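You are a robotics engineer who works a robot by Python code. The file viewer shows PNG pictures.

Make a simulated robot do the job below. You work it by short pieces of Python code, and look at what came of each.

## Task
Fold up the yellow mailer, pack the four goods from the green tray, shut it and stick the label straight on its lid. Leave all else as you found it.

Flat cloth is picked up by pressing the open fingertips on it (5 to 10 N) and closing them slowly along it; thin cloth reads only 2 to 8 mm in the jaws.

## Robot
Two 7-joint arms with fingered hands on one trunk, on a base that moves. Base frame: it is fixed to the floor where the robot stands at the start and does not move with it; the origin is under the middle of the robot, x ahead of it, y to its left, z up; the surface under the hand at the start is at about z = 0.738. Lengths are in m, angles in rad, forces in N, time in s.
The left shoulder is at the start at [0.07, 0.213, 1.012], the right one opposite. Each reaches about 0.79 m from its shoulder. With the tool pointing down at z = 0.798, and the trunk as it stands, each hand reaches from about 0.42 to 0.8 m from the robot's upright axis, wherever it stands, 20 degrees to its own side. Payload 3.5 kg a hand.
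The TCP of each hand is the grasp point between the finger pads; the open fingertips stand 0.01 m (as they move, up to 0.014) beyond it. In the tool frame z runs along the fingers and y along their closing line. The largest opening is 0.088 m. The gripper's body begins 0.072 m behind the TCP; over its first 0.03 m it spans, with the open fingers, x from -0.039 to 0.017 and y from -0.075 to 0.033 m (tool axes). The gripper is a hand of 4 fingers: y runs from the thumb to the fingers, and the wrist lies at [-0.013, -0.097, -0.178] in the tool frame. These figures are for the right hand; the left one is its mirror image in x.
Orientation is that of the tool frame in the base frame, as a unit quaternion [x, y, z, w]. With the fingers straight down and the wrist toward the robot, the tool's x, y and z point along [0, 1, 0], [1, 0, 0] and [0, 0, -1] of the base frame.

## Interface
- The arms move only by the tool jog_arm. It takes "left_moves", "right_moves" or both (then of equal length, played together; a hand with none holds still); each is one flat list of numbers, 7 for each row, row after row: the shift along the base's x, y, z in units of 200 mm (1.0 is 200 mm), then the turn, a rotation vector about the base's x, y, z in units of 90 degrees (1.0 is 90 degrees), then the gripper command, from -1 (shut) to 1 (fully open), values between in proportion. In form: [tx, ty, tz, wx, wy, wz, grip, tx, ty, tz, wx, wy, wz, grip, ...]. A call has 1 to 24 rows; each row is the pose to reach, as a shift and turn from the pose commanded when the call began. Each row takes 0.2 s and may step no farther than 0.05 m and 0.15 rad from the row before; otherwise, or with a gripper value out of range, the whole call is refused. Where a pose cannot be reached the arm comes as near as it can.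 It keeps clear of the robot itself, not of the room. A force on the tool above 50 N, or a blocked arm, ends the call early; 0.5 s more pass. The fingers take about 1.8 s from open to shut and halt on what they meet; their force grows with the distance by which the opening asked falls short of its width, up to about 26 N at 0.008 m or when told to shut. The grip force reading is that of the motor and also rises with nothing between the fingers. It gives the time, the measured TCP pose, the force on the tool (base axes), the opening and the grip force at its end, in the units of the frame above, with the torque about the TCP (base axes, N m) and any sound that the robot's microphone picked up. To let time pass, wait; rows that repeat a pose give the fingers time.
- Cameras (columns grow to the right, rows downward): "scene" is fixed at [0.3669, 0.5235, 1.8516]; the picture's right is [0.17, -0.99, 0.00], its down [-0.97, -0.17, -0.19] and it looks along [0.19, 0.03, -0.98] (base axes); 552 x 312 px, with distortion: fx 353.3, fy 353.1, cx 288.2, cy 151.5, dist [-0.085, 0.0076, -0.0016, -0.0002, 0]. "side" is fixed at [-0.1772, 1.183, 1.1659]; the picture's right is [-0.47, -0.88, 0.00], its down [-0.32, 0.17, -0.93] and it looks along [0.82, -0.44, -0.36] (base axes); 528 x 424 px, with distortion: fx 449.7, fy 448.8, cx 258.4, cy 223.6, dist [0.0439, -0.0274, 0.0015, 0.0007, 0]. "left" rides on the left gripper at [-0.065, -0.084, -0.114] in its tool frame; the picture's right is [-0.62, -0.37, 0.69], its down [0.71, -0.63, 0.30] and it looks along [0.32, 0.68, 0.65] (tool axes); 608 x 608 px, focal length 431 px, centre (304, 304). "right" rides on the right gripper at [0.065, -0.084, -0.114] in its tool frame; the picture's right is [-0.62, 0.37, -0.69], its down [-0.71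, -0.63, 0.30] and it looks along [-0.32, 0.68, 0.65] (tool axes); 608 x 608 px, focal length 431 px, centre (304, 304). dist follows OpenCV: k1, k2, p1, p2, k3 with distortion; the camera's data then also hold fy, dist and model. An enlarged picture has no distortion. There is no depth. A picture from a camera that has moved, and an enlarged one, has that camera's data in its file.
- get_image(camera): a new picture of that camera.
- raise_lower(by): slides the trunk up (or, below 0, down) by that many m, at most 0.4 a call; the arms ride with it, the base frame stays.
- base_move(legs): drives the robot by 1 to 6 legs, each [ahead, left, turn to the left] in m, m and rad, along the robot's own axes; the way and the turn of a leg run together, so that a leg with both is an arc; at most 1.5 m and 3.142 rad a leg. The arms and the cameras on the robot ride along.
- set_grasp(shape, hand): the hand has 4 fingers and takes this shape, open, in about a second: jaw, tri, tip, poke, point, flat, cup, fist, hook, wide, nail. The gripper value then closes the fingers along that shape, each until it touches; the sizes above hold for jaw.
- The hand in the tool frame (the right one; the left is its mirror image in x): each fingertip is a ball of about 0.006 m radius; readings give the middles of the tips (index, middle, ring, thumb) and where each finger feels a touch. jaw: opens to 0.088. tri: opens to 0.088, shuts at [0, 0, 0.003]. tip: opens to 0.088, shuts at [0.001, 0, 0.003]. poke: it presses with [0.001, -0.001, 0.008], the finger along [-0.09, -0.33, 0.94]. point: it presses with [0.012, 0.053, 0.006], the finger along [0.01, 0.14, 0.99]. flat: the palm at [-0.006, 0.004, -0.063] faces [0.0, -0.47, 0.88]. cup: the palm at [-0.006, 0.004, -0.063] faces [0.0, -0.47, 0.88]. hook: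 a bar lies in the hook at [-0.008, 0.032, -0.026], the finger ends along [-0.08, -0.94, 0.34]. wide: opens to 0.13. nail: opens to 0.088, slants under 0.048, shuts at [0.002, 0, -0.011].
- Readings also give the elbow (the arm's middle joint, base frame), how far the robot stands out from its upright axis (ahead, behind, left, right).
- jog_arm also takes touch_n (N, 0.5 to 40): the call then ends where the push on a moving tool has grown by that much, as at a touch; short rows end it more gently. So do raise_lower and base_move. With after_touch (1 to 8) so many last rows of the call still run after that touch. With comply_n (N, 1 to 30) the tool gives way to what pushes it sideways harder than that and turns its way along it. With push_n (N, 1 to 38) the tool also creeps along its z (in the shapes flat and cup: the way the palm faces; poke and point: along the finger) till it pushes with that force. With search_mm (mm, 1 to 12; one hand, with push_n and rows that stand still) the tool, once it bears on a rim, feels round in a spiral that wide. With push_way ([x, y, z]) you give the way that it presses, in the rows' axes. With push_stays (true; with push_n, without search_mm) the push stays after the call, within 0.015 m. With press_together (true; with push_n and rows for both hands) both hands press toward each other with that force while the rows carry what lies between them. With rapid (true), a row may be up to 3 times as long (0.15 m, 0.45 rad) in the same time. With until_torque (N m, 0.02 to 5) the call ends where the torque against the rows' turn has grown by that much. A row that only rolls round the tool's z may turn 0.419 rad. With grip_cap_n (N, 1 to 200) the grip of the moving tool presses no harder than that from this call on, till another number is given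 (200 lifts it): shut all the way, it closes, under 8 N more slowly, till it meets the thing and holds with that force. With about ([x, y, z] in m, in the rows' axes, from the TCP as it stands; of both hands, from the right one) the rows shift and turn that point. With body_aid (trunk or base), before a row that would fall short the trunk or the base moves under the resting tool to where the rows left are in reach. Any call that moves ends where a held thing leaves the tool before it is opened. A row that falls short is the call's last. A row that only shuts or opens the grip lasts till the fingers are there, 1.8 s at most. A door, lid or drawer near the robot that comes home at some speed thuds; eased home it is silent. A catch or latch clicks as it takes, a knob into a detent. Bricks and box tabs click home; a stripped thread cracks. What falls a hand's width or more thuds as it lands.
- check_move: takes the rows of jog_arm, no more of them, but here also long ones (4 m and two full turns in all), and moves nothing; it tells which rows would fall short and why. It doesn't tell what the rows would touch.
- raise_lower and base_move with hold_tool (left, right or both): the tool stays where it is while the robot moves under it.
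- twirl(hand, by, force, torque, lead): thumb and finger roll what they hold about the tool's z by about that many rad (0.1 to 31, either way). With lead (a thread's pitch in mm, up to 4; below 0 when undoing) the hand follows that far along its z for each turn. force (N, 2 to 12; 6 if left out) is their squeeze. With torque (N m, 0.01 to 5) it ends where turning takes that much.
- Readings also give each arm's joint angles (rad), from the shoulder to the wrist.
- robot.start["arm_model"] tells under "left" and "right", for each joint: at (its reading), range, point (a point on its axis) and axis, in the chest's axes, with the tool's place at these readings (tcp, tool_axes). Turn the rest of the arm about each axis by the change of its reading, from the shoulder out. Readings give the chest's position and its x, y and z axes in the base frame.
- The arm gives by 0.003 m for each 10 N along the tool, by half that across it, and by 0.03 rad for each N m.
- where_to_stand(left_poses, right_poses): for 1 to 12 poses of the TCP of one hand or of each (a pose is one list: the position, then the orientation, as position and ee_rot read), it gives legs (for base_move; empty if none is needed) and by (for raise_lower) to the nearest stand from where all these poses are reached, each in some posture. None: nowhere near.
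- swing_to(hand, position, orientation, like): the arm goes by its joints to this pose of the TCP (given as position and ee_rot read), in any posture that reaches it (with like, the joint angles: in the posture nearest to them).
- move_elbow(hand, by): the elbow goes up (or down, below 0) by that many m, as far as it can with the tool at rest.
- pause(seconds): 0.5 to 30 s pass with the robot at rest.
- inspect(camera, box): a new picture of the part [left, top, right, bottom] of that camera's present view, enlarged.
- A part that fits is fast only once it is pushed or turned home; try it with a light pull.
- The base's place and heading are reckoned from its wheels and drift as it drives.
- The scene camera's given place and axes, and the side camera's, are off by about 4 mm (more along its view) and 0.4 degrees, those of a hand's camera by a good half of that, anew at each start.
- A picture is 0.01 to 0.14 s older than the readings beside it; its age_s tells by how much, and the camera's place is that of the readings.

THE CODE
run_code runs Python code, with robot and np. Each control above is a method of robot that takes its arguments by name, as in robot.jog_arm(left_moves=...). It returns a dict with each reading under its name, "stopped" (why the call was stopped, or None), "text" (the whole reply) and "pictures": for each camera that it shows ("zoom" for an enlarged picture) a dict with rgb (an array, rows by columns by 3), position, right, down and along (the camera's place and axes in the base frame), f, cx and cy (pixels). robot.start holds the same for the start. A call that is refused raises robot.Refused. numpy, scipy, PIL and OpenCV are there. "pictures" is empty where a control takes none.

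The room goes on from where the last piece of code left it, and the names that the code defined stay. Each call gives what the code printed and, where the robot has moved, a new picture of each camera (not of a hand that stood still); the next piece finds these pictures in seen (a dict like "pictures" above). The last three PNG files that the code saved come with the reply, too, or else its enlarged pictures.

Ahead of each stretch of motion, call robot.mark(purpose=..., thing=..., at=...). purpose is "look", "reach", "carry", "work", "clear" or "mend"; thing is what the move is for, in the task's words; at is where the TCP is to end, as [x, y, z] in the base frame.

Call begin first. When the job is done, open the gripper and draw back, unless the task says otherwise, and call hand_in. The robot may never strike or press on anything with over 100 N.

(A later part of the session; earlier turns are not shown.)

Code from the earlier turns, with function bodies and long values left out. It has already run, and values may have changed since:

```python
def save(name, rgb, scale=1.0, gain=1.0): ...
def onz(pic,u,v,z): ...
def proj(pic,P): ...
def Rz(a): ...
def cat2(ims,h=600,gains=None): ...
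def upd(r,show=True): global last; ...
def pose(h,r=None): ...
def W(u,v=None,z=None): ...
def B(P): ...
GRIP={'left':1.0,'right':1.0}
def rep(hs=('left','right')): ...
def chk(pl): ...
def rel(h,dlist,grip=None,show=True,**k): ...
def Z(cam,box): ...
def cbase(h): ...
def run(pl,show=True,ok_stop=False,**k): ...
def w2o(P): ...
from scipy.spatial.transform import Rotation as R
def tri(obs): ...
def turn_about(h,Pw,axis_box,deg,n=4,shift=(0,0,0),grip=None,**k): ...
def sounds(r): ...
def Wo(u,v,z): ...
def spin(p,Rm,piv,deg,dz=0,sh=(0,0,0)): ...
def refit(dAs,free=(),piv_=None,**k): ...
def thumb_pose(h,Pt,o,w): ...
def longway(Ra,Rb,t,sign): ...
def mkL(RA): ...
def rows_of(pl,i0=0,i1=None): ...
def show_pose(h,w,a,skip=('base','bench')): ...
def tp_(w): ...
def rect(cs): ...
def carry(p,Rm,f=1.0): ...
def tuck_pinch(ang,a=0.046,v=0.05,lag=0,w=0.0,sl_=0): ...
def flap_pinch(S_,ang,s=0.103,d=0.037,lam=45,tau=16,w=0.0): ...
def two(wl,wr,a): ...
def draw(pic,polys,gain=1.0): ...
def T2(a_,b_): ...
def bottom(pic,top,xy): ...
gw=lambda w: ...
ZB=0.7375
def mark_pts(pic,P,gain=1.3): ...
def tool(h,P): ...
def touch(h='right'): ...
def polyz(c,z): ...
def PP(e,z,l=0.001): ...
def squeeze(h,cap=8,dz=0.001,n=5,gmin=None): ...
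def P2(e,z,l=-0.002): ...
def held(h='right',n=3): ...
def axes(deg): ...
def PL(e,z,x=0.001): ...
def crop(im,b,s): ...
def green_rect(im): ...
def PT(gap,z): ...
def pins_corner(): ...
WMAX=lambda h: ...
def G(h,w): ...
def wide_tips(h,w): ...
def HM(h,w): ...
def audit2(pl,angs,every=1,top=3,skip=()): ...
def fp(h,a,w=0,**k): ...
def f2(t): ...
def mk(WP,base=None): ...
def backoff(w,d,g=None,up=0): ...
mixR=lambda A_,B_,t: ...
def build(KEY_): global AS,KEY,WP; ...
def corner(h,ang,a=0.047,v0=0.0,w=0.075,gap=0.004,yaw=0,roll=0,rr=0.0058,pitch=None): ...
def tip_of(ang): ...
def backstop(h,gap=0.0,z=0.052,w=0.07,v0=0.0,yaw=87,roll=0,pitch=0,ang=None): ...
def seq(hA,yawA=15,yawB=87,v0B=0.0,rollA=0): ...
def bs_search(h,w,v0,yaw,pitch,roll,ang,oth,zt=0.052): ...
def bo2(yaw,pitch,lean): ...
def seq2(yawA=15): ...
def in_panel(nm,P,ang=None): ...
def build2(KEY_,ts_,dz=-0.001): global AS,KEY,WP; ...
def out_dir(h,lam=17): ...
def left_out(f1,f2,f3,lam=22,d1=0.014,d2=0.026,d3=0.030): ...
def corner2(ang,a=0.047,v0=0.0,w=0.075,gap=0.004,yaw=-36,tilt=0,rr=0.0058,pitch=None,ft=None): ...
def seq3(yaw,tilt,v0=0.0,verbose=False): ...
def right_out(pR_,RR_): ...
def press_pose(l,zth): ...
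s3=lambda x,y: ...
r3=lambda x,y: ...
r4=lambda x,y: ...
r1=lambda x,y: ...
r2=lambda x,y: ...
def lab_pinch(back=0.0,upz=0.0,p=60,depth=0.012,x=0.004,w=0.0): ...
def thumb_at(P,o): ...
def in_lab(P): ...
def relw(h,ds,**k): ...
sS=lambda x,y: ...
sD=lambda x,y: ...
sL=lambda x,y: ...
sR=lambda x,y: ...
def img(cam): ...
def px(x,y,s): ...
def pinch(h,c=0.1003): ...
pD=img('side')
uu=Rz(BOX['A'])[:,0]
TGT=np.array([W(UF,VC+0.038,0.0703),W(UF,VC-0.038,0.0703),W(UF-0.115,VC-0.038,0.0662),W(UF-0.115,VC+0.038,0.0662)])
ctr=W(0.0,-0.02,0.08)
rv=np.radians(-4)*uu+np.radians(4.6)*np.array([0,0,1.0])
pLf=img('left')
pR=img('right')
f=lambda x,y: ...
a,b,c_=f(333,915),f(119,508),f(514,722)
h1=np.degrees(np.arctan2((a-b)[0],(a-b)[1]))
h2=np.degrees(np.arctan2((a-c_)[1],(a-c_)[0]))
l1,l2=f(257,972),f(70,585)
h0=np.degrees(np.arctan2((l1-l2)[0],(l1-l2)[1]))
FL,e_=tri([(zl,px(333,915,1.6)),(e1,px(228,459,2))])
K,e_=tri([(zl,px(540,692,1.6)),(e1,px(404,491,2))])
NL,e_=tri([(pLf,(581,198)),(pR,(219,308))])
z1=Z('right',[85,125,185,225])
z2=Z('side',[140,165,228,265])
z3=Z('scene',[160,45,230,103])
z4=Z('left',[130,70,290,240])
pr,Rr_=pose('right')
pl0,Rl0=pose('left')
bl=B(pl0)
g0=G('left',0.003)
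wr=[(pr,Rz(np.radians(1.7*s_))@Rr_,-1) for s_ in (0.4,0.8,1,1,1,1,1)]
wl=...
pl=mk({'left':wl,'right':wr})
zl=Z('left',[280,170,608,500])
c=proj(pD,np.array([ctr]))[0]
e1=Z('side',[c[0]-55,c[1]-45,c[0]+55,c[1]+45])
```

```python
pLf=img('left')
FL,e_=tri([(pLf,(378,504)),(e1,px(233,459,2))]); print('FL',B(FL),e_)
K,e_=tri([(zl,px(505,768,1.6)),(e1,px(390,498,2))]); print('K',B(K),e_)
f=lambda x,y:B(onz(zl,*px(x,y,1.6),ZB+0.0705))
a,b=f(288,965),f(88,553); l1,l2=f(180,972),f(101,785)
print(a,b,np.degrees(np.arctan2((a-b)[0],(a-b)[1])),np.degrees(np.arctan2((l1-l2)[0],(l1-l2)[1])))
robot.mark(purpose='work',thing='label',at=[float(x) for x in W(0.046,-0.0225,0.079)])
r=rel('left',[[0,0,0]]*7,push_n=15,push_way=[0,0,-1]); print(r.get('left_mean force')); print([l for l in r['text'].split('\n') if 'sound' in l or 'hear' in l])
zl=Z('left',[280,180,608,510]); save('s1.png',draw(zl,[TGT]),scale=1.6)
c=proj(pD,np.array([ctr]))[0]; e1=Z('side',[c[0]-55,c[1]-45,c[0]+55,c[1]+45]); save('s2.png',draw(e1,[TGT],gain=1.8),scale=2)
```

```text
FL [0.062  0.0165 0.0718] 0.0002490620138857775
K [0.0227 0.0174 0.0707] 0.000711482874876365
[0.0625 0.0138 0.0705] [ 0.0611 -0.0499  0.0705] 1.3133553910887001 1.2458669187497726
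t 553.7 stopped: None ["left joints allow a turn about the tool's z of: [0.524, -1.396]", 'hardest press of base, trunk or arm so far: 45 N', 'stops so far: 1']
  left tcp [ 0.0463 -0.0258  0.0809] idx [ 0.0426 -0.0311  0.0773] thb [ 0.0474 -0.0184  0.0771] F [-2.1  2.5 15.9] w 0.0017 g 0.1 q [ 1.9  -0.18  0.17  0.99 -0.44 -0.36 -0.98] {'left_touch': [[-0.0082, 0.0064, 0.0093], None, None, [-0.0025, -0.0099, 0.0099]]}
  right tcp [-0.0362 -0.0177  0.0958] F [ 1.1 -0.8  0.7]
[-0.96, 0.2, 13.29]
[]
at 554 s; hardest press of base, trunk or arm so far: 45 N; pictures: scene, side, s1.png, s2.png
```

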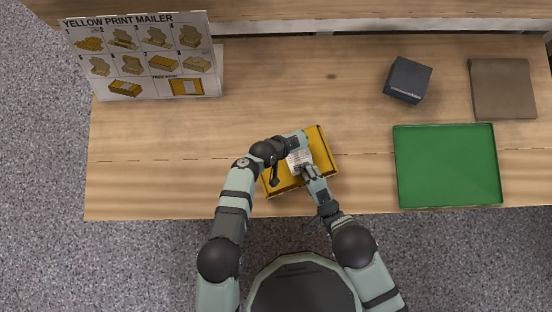

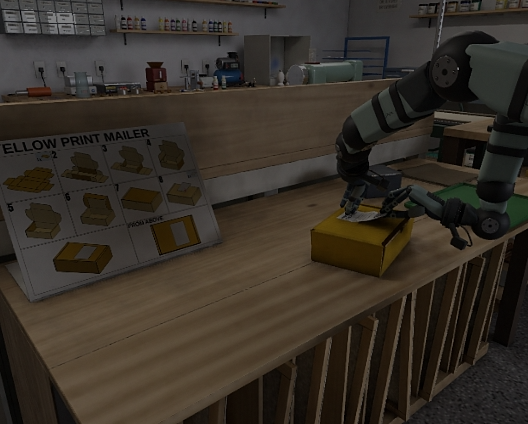

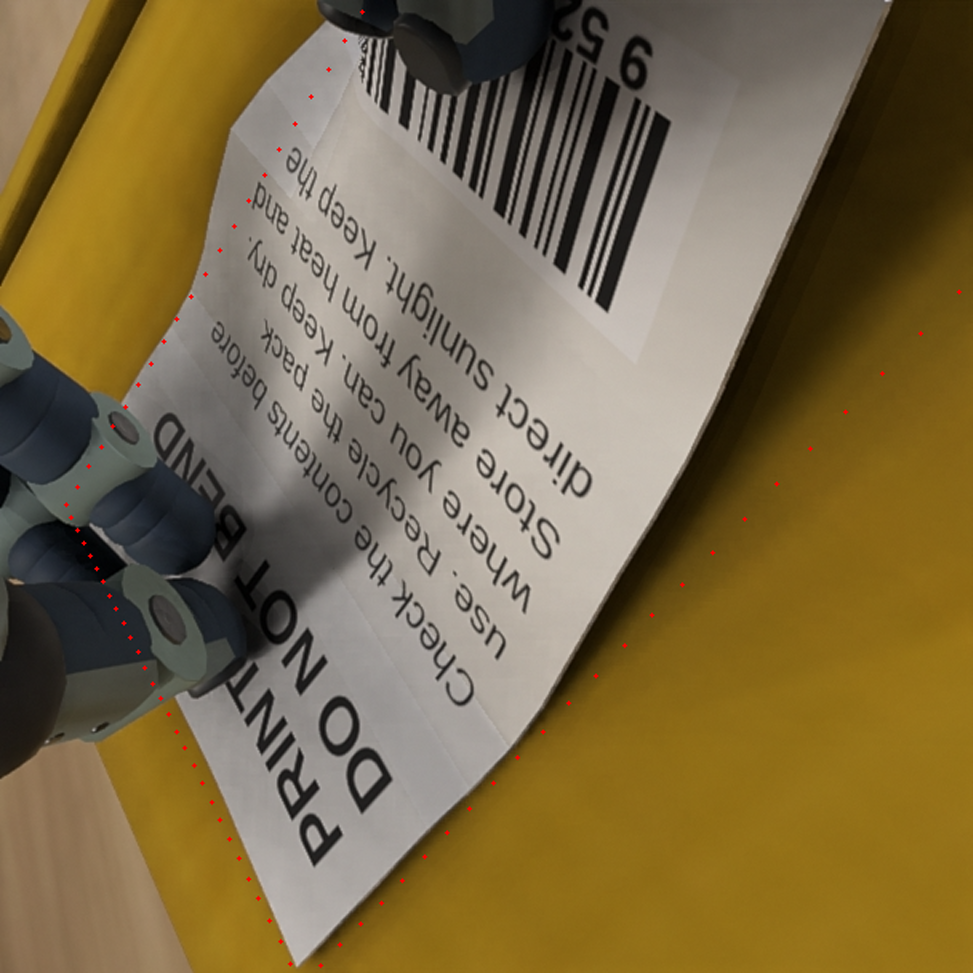

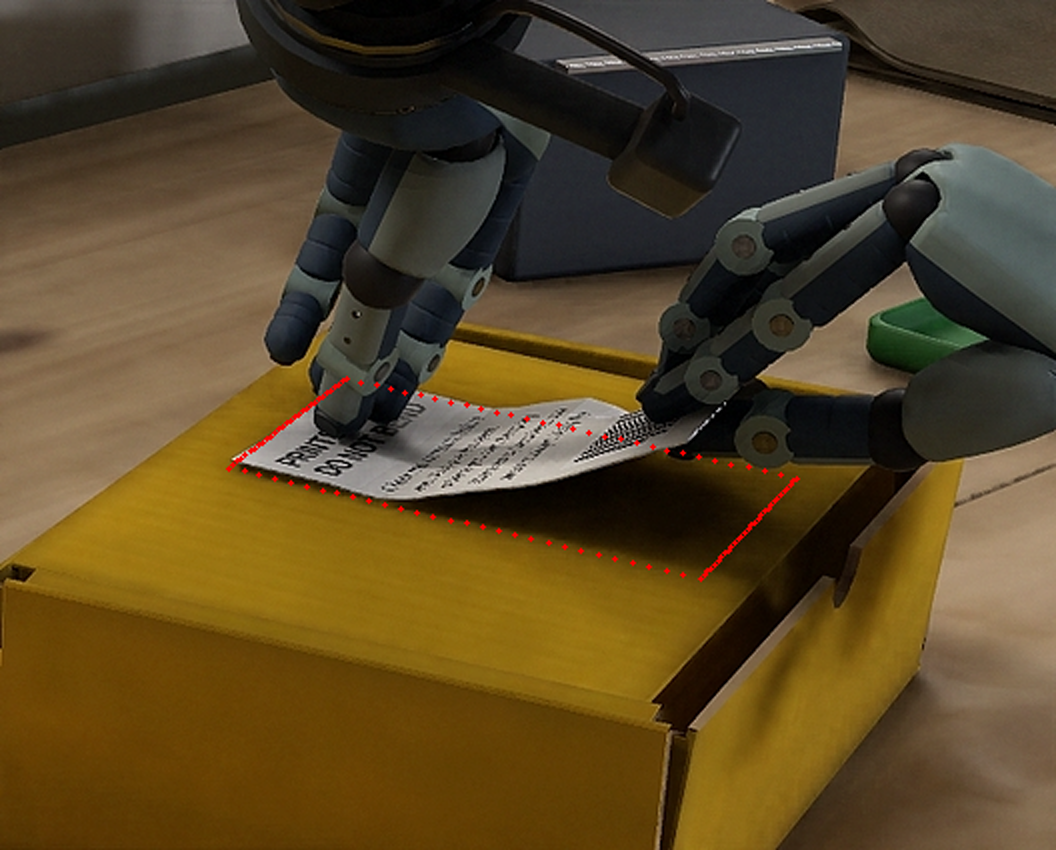

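```python
pr,Rr_=pose('right'); br=B(pr); pl0,Rl0=cbase('left'); bl=B(pl0); print(bl)
wl=[(W(bl[0]+du,bl[1]+dv,bl[2]+dz),Rl0,GRIP['left']) for du,dv,dz in ((0,0,0.007),(0,0,0.014),(-0.002,0.002,0.020),(-0.004,0.004,0.023),(-0.005,0.005,0.024),(-0.005,0.005,0.024))]
wr=[(W(br[0]+0.0048*s_,br[1],br[2]+0.010*s_),Rr_,-1) for s_ in (0,0,0.1,0.45,0.8,1)]
pl=mk({'left':wl,'right':wr},base={'left':(pl0,Rl0)}); print(chk(pl))
robot.mark(purpose='work',thing='label',at=[float(x) for x in wr[-1][0]])
run(pl,ok_stop=True)
pLf=img('left'); pR=img('right')
c=proj(pD,np.array([ctr]))[0]; e1=Z('side',[c[0]-55,c[1]-45,c[0]+55,c[1]+45]); save('s2.png',draw(e1,[TGT],gain=1.8),scale=2)
zl=Z('left',[280,180,608,510]); save('s1.png',draw(zl,[TGT]),scale=1.6); print(last['right_fingertips'])
```

```text
[ 0.0473 -0.027   0.0729]
N=6 every row is in reach
t 555.3 stopped: None ["left joints allow a turn about the tool's z of: [0.524, -1.396]", "right joints allow a turn about the tool's z of: [3.316, 0.0]", 'hardest press of base, trunk or arm so far: 45 N', 'stops so far: 1']
  left tcp [ 0.0427 -0.0195  0.096 ] idx [ 0.0393 -0.0281  0.0926] thb [ 0.0436 -0.0115  0.0924] F [-0.2  0.3  0. ] w 0.0038 g 0.1 q [ 1.97 -0.18  0.17  1.06 -0.44 -0.35 -0.97] {}
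  right tcp [-0.0325 -0.0188  0.1048] idx [-0.0278 -0.0127  0.1048] thb [-0.0326 -0.0185  0.0989] F [ 0.3 -0.5 -0.3] w 0.0 g 8.0 q [ 1.93 -0.32  0.03  1.93 -0.13  1.71 -0.02] {'right_touch': [[0.0052, -0.0008, 0.0041], [-0.0099, -0.0015, 0.004], None, [0.0006, -0.0009, 0.0037]]}
[[0.0056, 0.0025, 0.0046], [-0.0101, 0.0043, 0.0033], [-0.024, -0.0025, -0.0003], [0.0001, -0.0052, 0.0029]]
at 555 s; hardest press of base, trunk or arm so far: 45 N; pictures: scene, right, left, side, s2.png, s1.png
```

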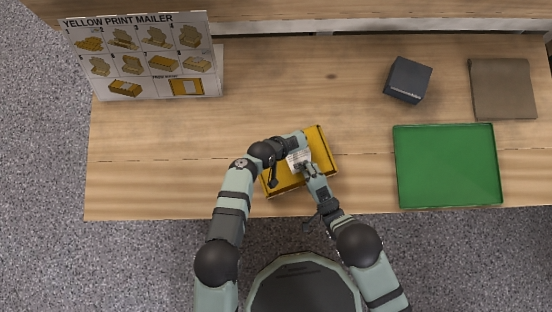

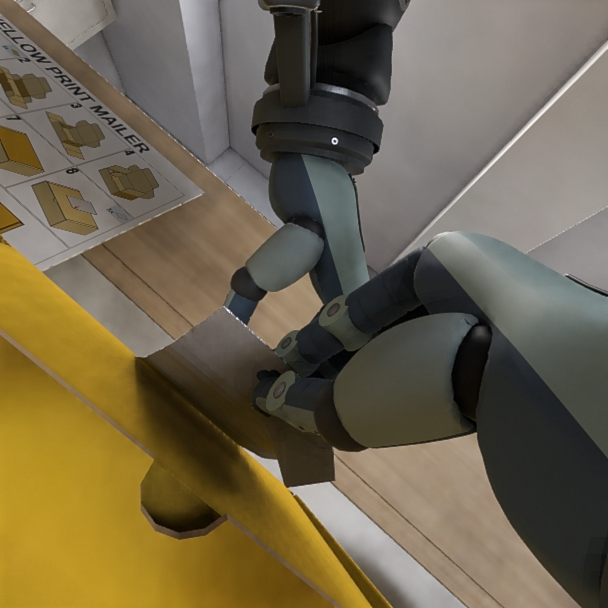

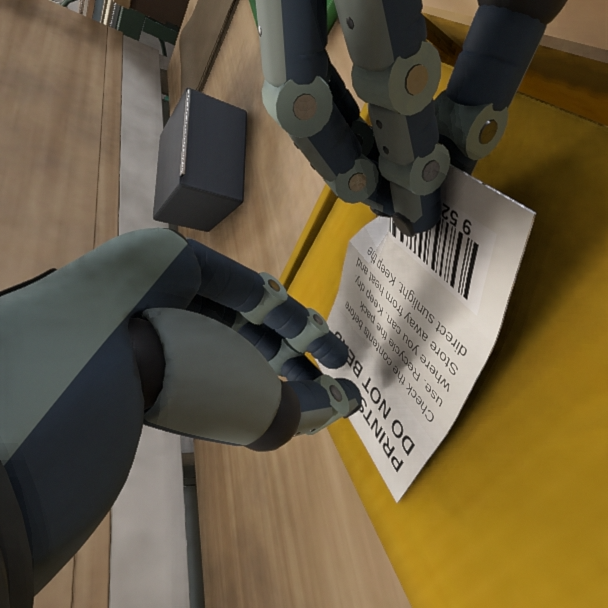

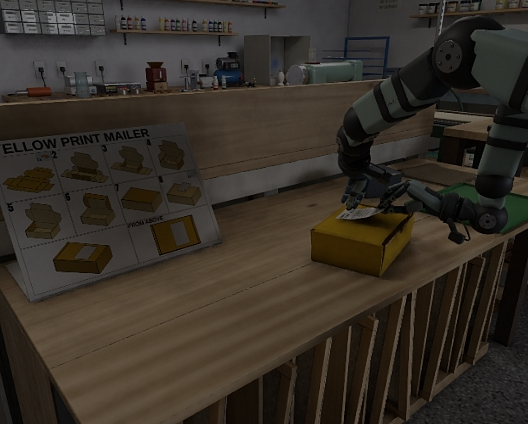

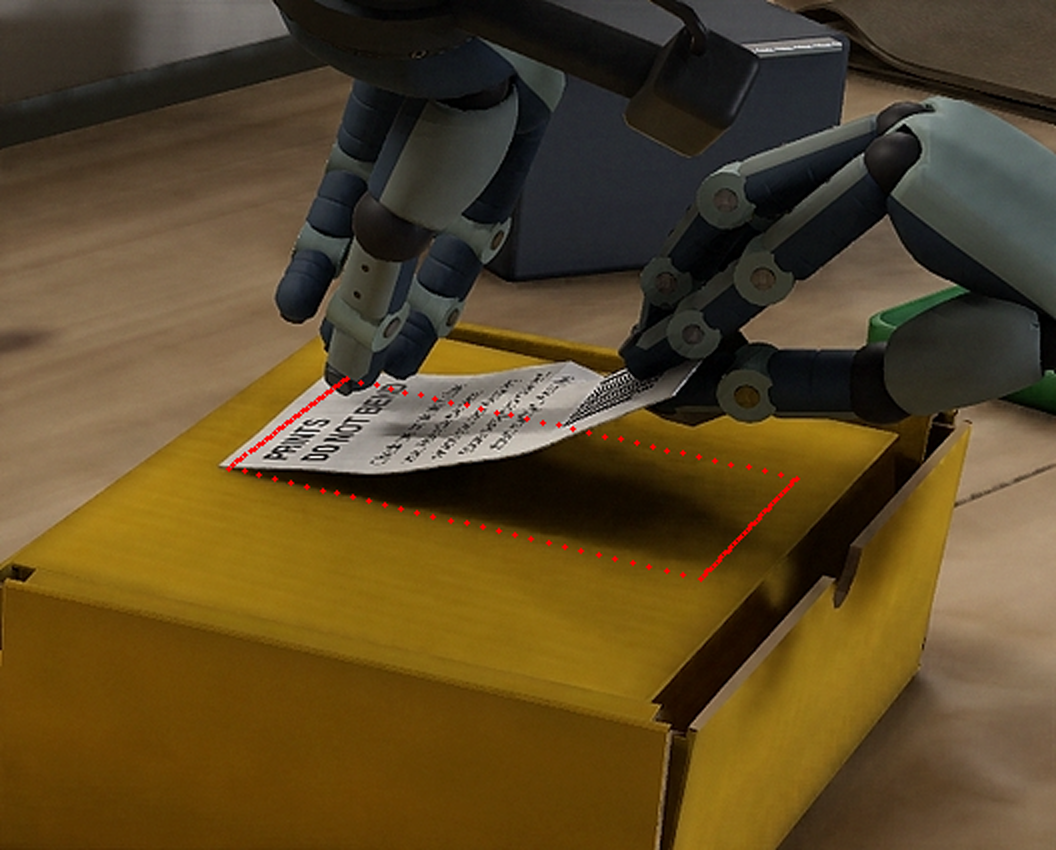

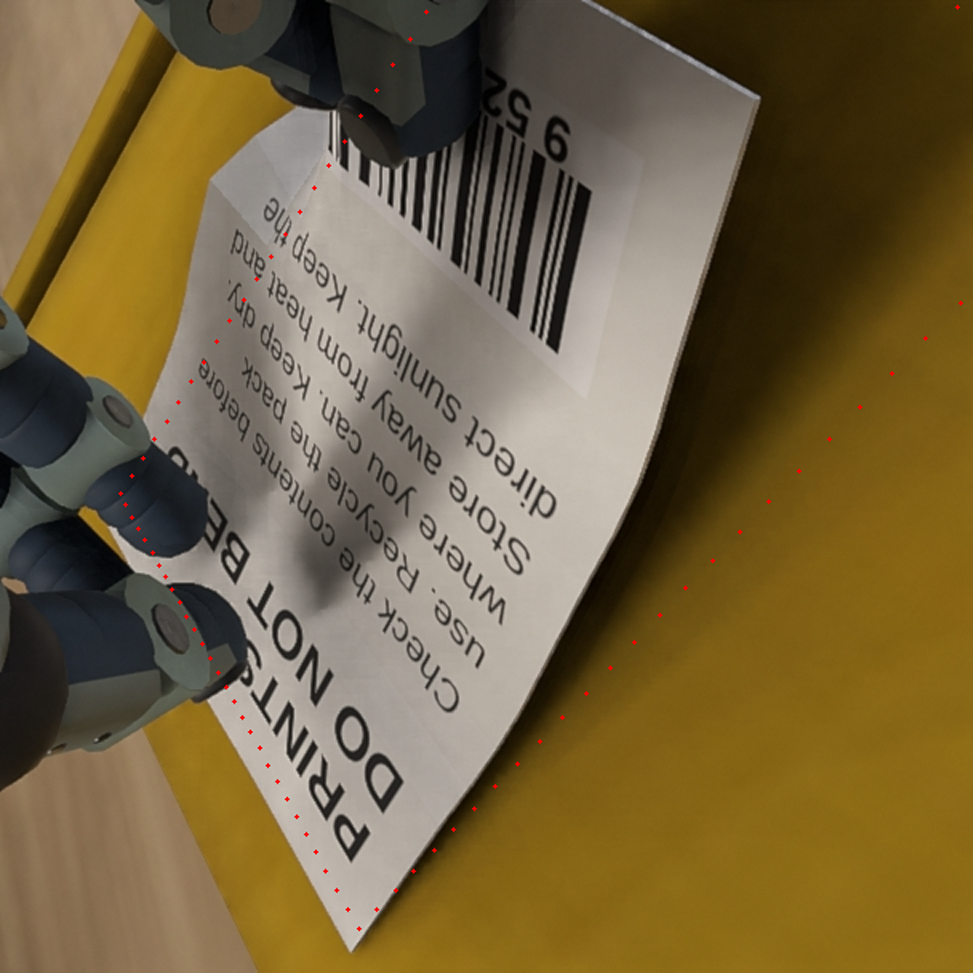

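```python
pr,Rr_=pose('right'); br=B(pr); pl0,Rl0=pose('left'); bl=B(pl0)
tr=np.array([-0.0365,-0.0180,0.0960])
wr=[(W(*(br+(tr-br)*s_)),Rr_,-1) for s_ in (0.3,0.65,0.9,1)]
tl=np.array([0.042,-0.0205,0.088])
wl=[(W(*(bl+(tl-bl)*s_)),Rl0,GRIP['left']) for s_ in (0.1,0.4,0.75,1)]
pl=mk({'left':wl,'right':wr})
robot.mark(purpose='carry',thing='label',at=[float(x) for x in wr[-1][0]])
run(pl,ok_stop=True)
pLf=img('left'); pR=img('right')
c=proj(pD,np.array([ctr]))[0]; e1=Z('side',[c[0]-55,c[1]-45,c[0]+55,c[1]+45]); save('s2.png',draw(e1,[TGT],gain=1.8),scale=2)
zl=Z('left',[270,170,608,520]); save('s1.png',draw(zl,[TGT]),scale=1.6); print(last['right_fingertips'])
```

```text
t 557.1 stopped: None ["left joints allow a turn about the tool's z of: [0.524, -1.396]", "right joints allow a turn about the tool's z of: [3.316, 0.0]", 'hardest press of base, trunk or arm so far: 45 N', 'stops so far: 1']
  left tcp [ 0.0409 -0.0216  0.0873] idx [ 0.0376 -0.0302  0.0839] thb [ 0.0418 -0.0136  0.0837] F [ 0.2  0.2 -0.3] w 0.0038 g 0.0 q [ 1.95 -0.19  0.17  1.06 -0.44 -0.34 -0.97] {}
  right tcp [-0.0357 -0.0163  0.0956] idx [-0.031  -0.0102  0.0956] thb [-0.0358 -0.0164  0.0894] F [-1.4  1.6  2.9] w 0.0 g 7.8 q [ 1.9  -0.33  0.03  1.92 -0.12  1.73 -0.03] {'right_touch': [[0.0049, -0.0009, 0.0045], [-0.0103, 0.0009, 0.0041], [-0.0187, -0.0047, 0.0005], [-0.0006, -0.0009, 0.002]]}
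[[0.0056, 0.0025, 0.0046], [-0.0096, 0.0046, 0.0043], [-0.0228, -0.0024, 0.0004], [-0.0003, -0.0054, 0.003]]
at 557 s; hardest press of base, trunk or arm so far: 45 N; pictures: scene, right, left, side, s2.png, s1.png
```

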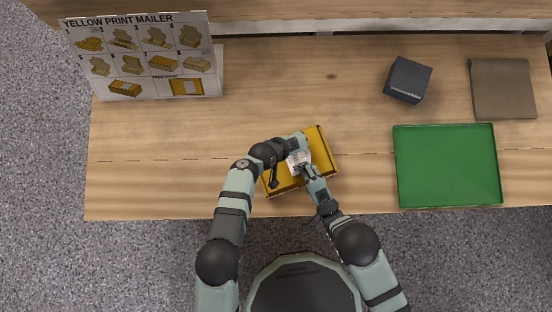

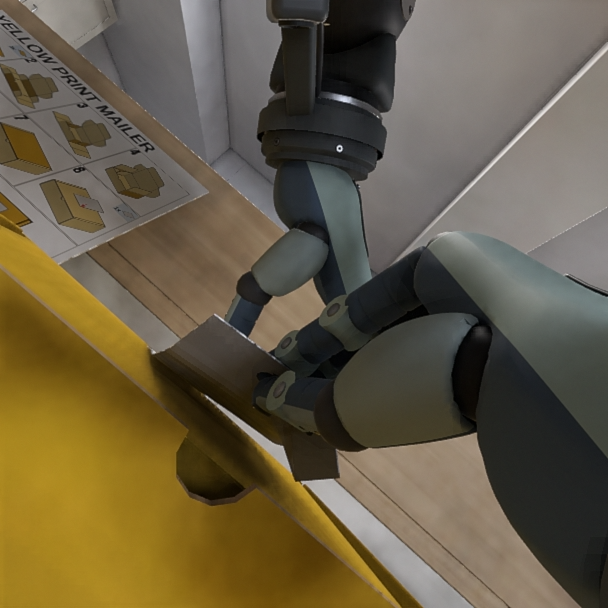

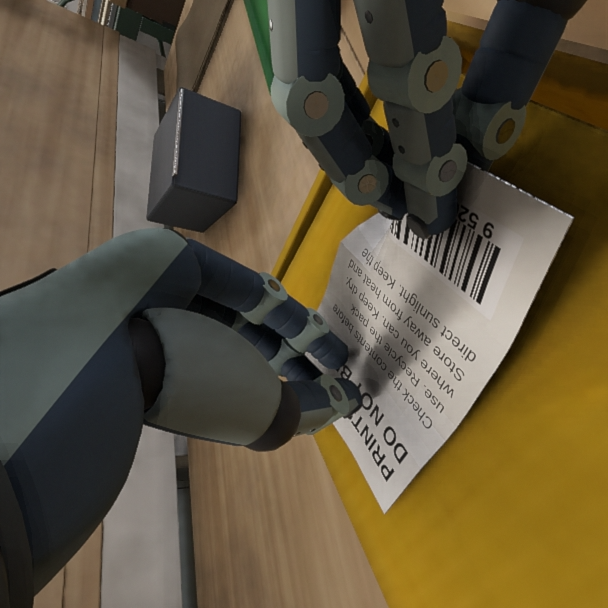

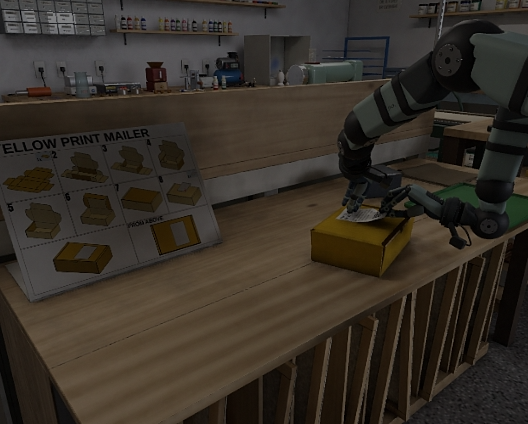

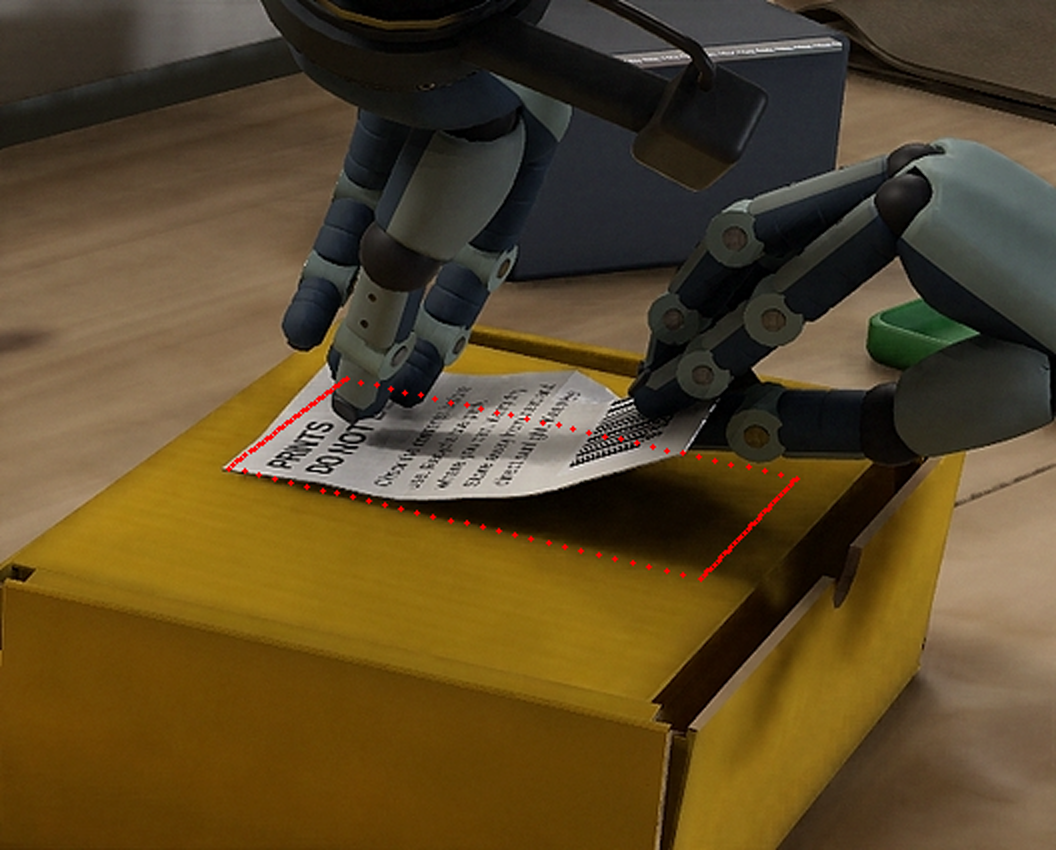

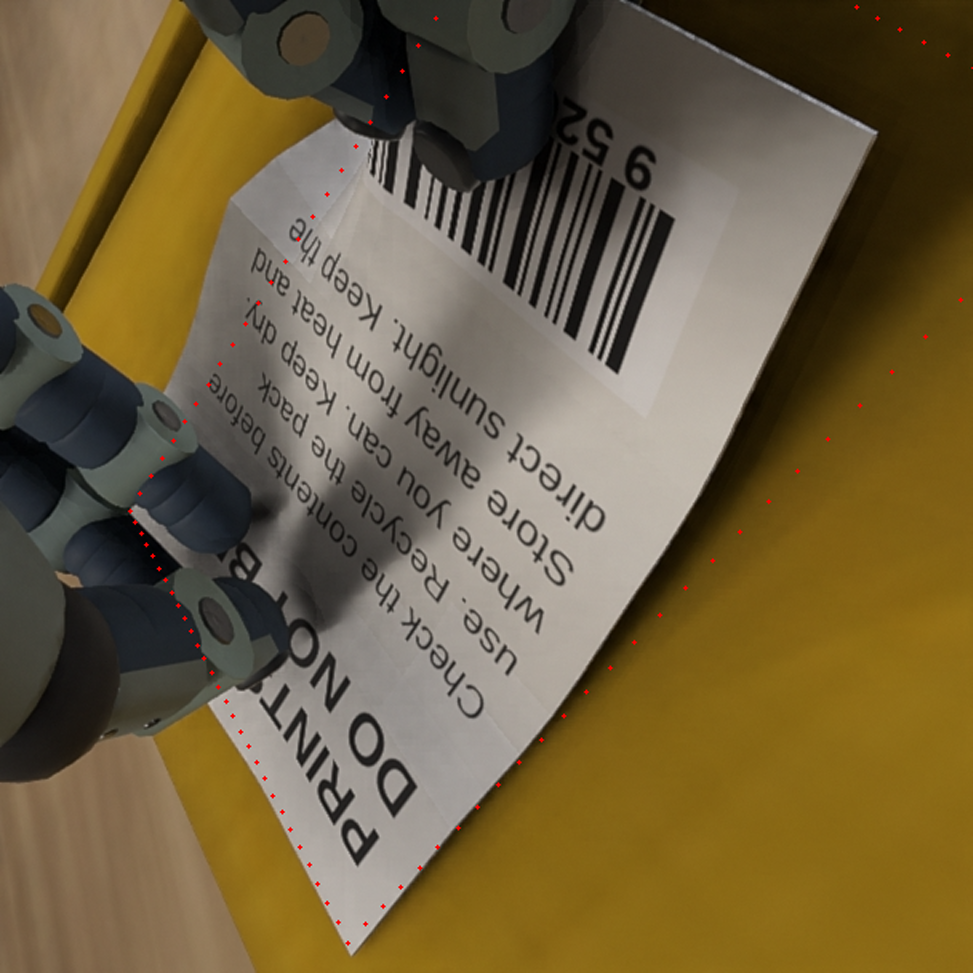

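```python
FL,e_=tri([(zl,px(352,956,1.6)),(e1,px(222,468,2))]); print('FL',B(FL),e_)
K,e_=tri([(zl,px(548,718,1.6)),(e1,px(397,499,2))]); print('K',B(K),e_)
NL,e_=tri([(pLf,(573,217)),(pR,(215,315))]); print('NL',B(NL),e_)
pr,Rr_=cbase('right'); br=B(pr); pl0,Rl0=pose('left'); bl=B(pl0); print(br)
tr=np.array([-0.0345,-0.0178,0.0985])
wr=[(W(*(br+(tr-br)*s_)),Rr_,-1) for s_ in (0.5,1,1,1)]
tl=np.array([0.0435,-0.0200,0.0805])
wl=[(W(*(bl+(tl-bl)*s_)),Rl0,GRIP['left']) for s_ in (0.1,0.45,0.8,1)]
pl=mk({'left':wl,'right':wr},base={'right':(pr,Rr_)})
robot.mark(purpose='work',thing='label',at=[float(x) for x in wl[-1][0]])
run(pl,ok_stop=True)
pLf=img('left'); pR=img('right')
c=proj(pD,np.array([ctr]))[0]; e1=Z('side',[c[0]-55,c[1]-45,c[0]+55,c[1]+45]); save('s2.png',draw(e1,[TGT],gain=1.8),scale=2)
zl=Z('left',[260,160,608,530]); save('s1.png',draw(zl,[TGT]),scale=1.6); print(last['right_fingertips'])
```

```text
FL [0.0634 0.0194 0.0701] 0.00026139145647440903
K [0.0199 0.0176 0.0704] 0.0003536389150323862
NL [-0.0461  0.0194  0.0963] 7.670075183647251e-05
[-0.035  -0.0171  0.0941]
t 558.3 stopped: None ["left joints allow a turn about the tool's z of: [0.524, -1.396]", "right joints allow a turn about the tool's z of: [3.316, 0.0]", 'hardest press of base, trunk or arm so far: 45 N', 'stops so far: 1']
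  left tcp [ 0.0418 -0.019   0.0823] idx [ 0.0384 -0.0276  0.0789] thb [ 0.0427 -0.011   0.0787] F [-1.2  0.1  1.6] w 0.0038 g 0.1 q [ 1.94 -0.18  0.16  1.05 -0.44 -0.34 -0.98] {'left_touch': [[-0.0088, 0.0085, 0.0102], None, None, None]}
  right tcp [-0.0357 -0.018   0.1006] idx [-0.031  -0.0119  0.1006] thb [-0.0358 -0.0182  0.0944] F [-0.6  0.6  1.1] w 0.0 g 6.9 q [ 1.91 -0.33  0.03  1.93 -0.12  1.73 -0.02] {'right_touch': [[0.0057, 0.0007, 0.0037], [-0.0102, 0.0005, 0.0037], [-0.0186, -0.0041, 0.0], [-0.0003, -0.0018, 0.0021]]}
[[0.0056, 0.0025, 0.0046], [-0.0099, 0.0039, 0.0033], [-0.0228, -0.0024, 0.0004], [-0.0003, -0.0054, 0.003]]
at 558 s; hardest press of base, trunk or arm so far: 45 N; pictures: scene, right, left, side, s2.png, s1.png
```

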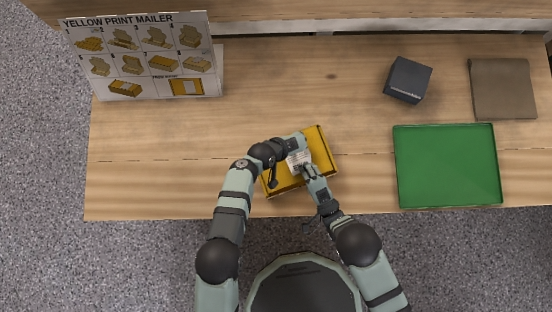

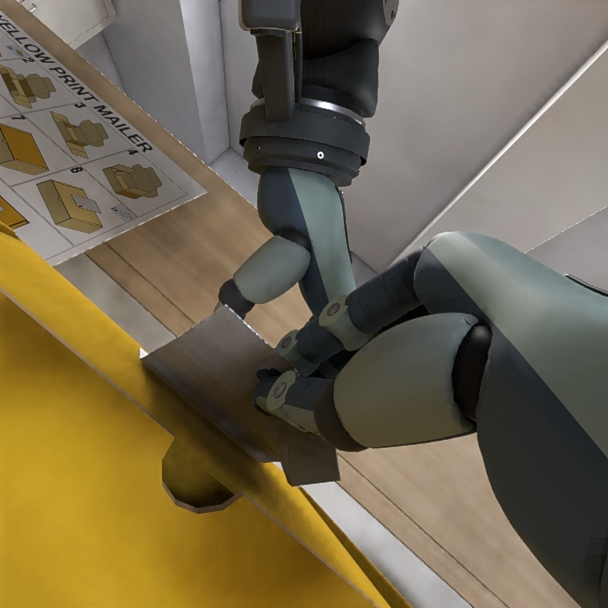

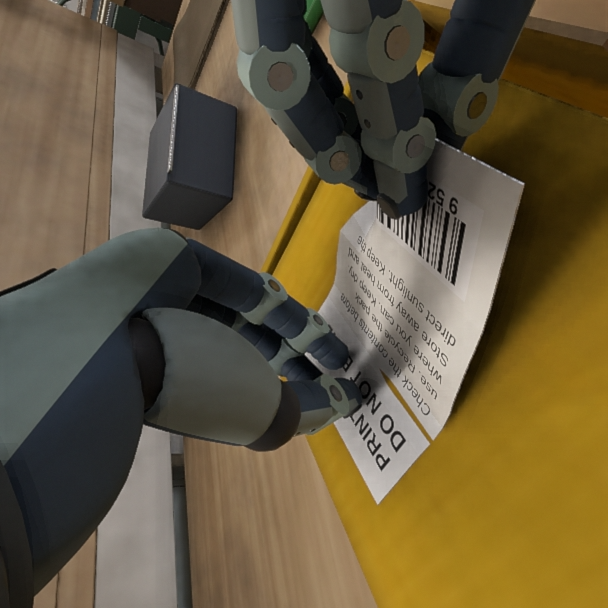

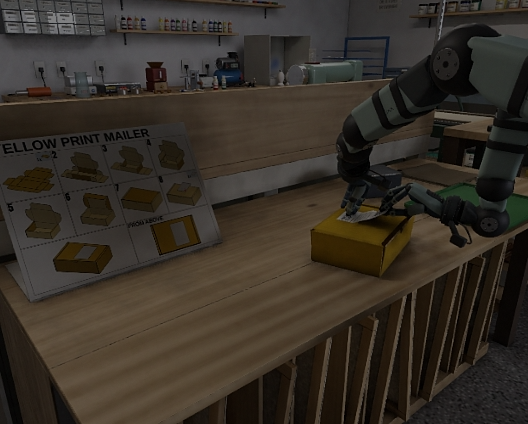

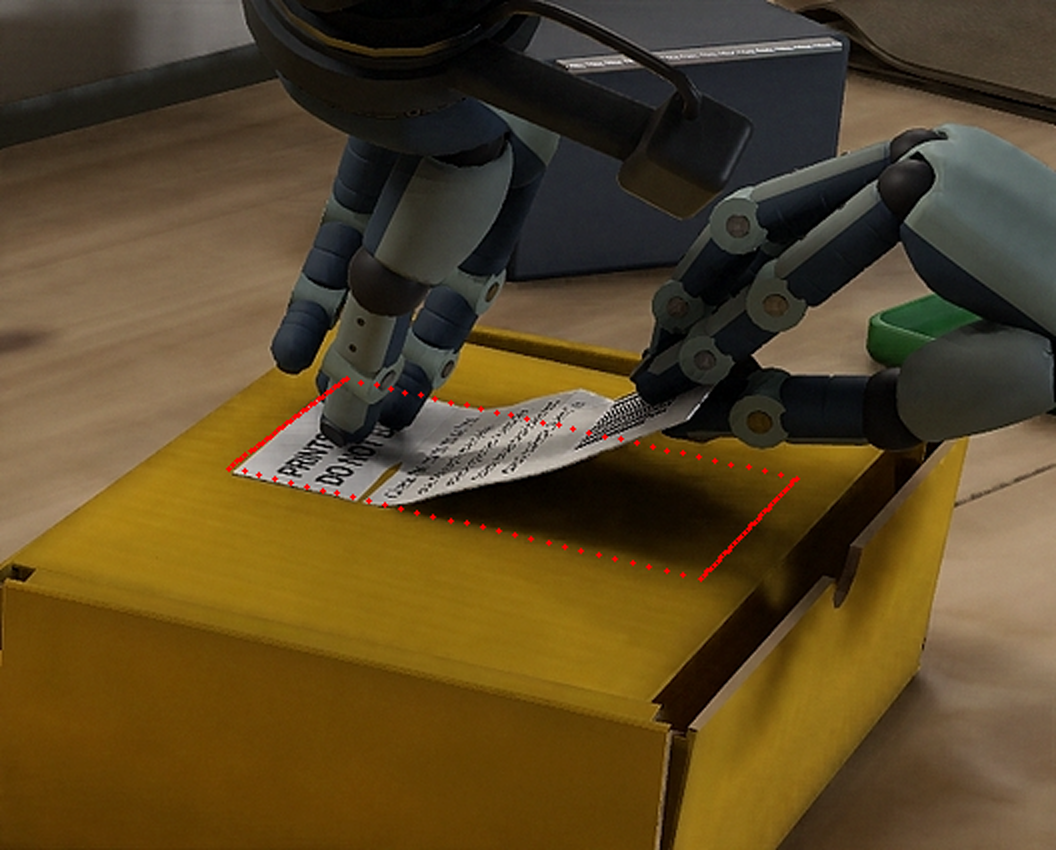

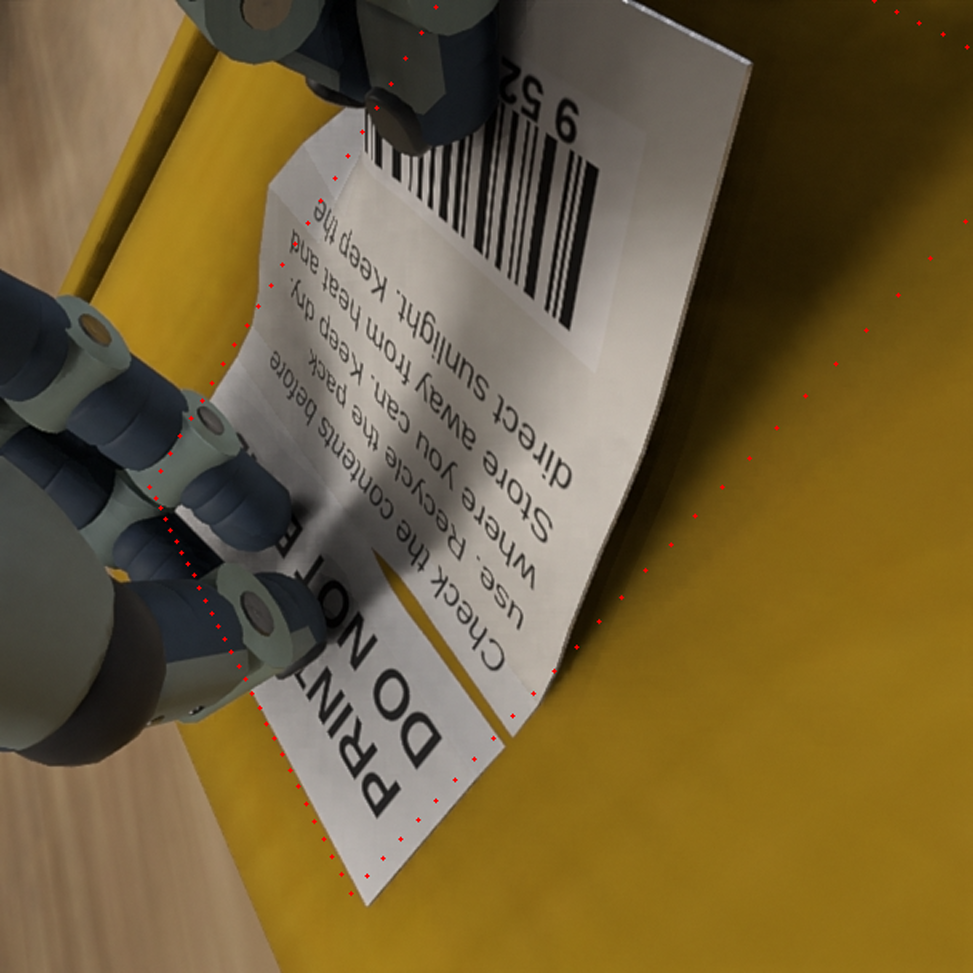

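```python
f=lambda x,y:B(onz(zl,*px(x,y,1.6),ZB+0.0700))
a,b,b2,c_=f(367,906),f(253,692),f(178,515),f(505,745)
l1,l2=f(279,972),f(176,725)
ang=lambda a,b:np.degrees(np.arctan2((a-b)[0],(a-b)[1]))
print(a,b,b2,c_,ang(a,b),ang(a,b2),np.degrees(np.arctan2((a-c_)[1],(a-c_)[0])),'lid',l1,l2,ang(l1,l2))
FL,e_=tri([(zl,px(367,906,1.6)),(e1,px(233,474,2))]); print('FL',B(FL),e_)
K,e_=tri([(zl,px(505,745,1.6)),(e1,px(357,501,2))]); print('K',B(K),e_)
NL,e_=tri([(pLf,(524,184)),(pR,(226,305))]); print('NL',B(NL),e_)
z1=Z('left',[355,350,475,470]); c=proj(pD,np.array([W(0.03,0.0,0.072)]))[0]; z2=Z('side',[c[0]-20,c[1]-16,c[0]+20,c[1]+16])
save('s1.png',cat2([z1,z2],h=650,gains=[1.3,2.2]))
z3=Z('right',[120,300,360,520]); save('s2.png',z3['rgb'],scale=1.5,gain=2)
```

```text
[0.0612 0.0205 0.07  ] [ 0.0625 -0.0137  0.07  ] [ 0.0597 -0.0481  0.07  ] [0.0293 0.0201 0.07  ] -2.146135758173838 1.269362959281727 0.8652993377828471 lid [0.0826 0.0175 0.07  ] [ 0.0821 -0.0228  0.07  ] 0.6788009502188993
FL [0.0604 0.0208 0.0702] 0.00038153083652450883
K [0.0295 0.0197 0.0691] 0.0003265083081027169
NL [-0.0446  0.0173  0.1034] 0.0004065020042043822
at 558 s; hardest press of base, trunk or arm so far: 45 N; pictures: s1.png, s2.png
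```

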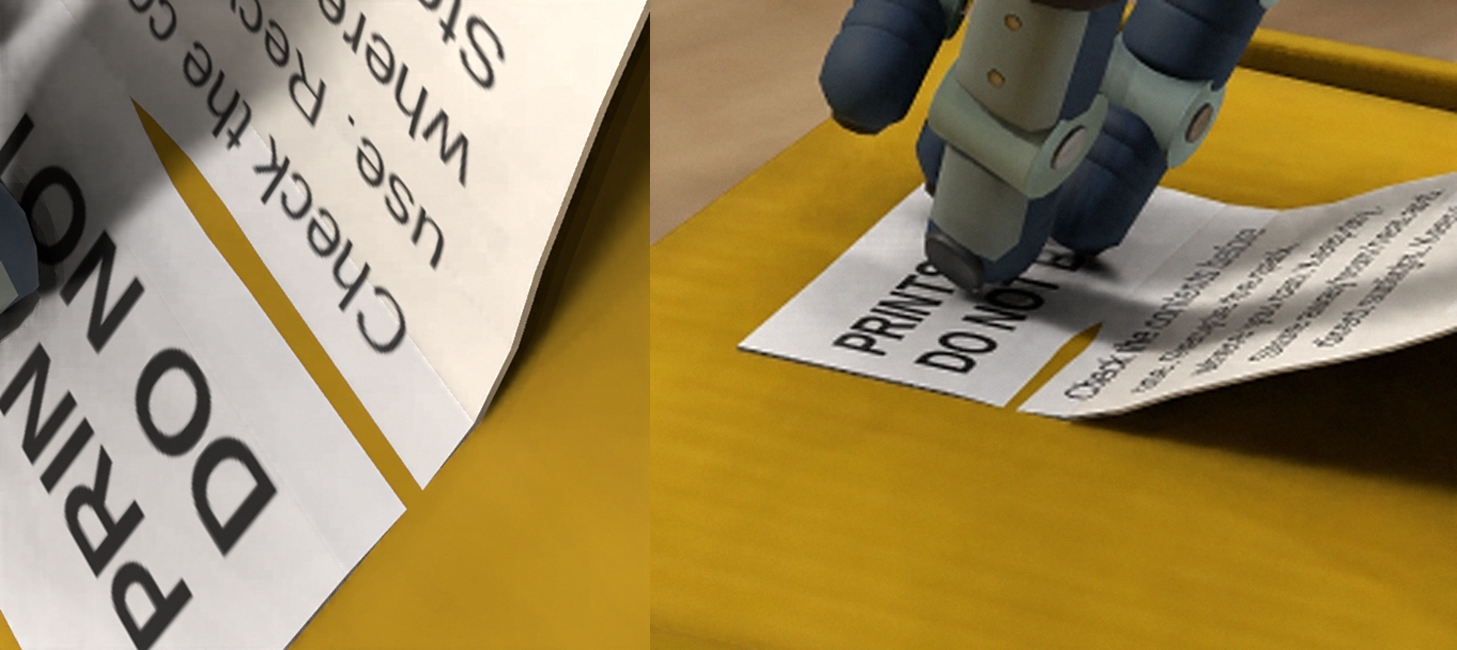

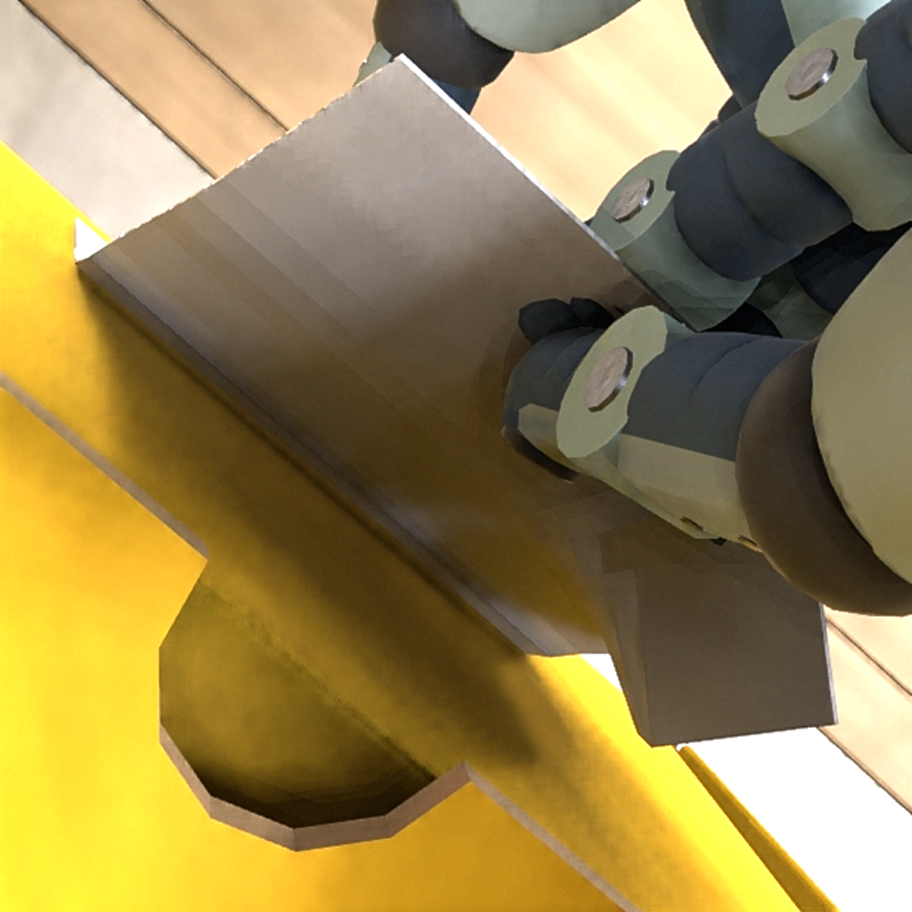

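```python
pr,Rr_=pose('right'); br=B(pr); pl0,Rl0=pose('left'); bl=B(pl0)
tr=br+np.array([0.0008,0.0017,-0.001]); g1=G('right',0.018)
wr=[(W(*(br+(tr-br)*s_)),Rr_,-1) for s_ in (0.6,1,1,1,1)]
wl=[(pl0+np.array([0,0,-dz]),Rl0,GRIP['left']) for dz in (0,0,0.002,0.004,0.0055)]
pl=mk({'left':wl,'right':wr})
robot.mark(purpose='work',thing='label',at=[float(x) for x in pl0])
run(pl,ok_stop=True)
robot.mark(purpose='clear',thing='label',at=[float(x) for x in W(*tr)])
r=rel('right',[[0,0,0]]*3,grip=g1); rep(['left'])
pLf=img('left'); pR=img('right')
c=proj(pD,np.array([ctr]))[0]; e1=Z('side',[c[0]-55,c[1]-45,c[0]+55,c[1]+45]); save('s2.png',draw(e1,[TGT],gain=1.8),scale=2)
zl=Z('left',[260,160,608,530]); save('s1.png',draw(zl,[TGT]),scale=1.6); print(last['right_fingertips'])
```

```text
t 559.6 stopped: None ["left joints allow a turn about the tool's z of: [0.524, -1.396]", "right joints allow a turn about the tool's z of: [3.316, 0.0]", 'hardest press of base, trunk or arm so far: 45 N', 'stops so far: 1']
  left tcp [ 0.0415 -0.0208  0.0814] idx [ 0.0379 -0.0269  0.0773] thb [ 0.0425 -0.0129  0.0777] F [-2.1 -0.2  9.1] w 0.0029 g 0.1 q [ 1.93 -0.18  0.16  1.04 -0.44 -0.33 -0.98] {'left_touch': [[-0.0081, 0.0072, 0.0099], None, None, None]}
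  right tcp [-0.0342 -0.0167  0.1007] idx [-0.0293 -0.0122  0.1012] thb [-0.0343 -0.0168  0.0945] F [ 0.5 -1.7 -0.3] w 0.0 g 7.8 q [ 1.91 -0.32  0.04  1.92 -0.12  1.72 -0.03] {'right_touch': [[0.0037, 0.0006, 0.0036], [-0.0091, -0.0006, 0.0028], [-0.0195, -0.0063, -0.0014], [0.0005, -0.0007, 0.003]]}
t 562.5 stopped: None ["right joints allow a turn about the tool's z of: [3.316, 0.0]", 'hardest press of base, trunk or arm so far: 45 N', 'stops so far: 1']
  left tcp [ 0.0432 -0.0186  0.082 ] F [-0.5  1.7  9.1]
  right tcp [-0.0345 -0.0155  0.0984] idx [-0.0253 -0.0114  0.1098] thb [-0.0398 -0.0154  0.0829] F [-0.3 -1.   0.2] w 0.0176 g 0.0 q [ 1.91 -0.32  0.04  1.92 -0.12  1.72 -0.03] {'right_touch': [None, None, None, [-0.0001, -0.0105, 0.0027]]}
t 562.5 stopped: None ["right joints allow a turn about the tool's z of: [3.316, 0.0]", 'hardest press of base, trunk or arm so far: 45 N', 'stops so far: 1']
  left tcp [ 0.0432 -0.0186  0.082 ] idx [ 0.0397 -0.0263  0.0776] thb [ 0.0423 -0.0116  0.0794] F [-0.5  1.7  9.1] w 0.004 g 0.0 q [ 1.93 -0.18  0.16  1.04 -0.44 -0.33 -0.98] {'left_touch': [[-0.0084, 0.0078, 0.0089], None, None, [-0.003, -0.0102, 0.0098]]}
  right tcp [-0.0345 -0.0155  0.0984] F [-0.3 -1.   0.2]
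[[0.0036, 0.0146, 0.0026], [-0.0092, 0.0154, 0.0041], [-0.0231, 0.0152, 0.0003], [0.0002, -0.016, 0.0033]]
at 562 s; hardest press of base, trunk or arm so far: 45 N; pictures: scene, right, side, s2.png, s1.png
```

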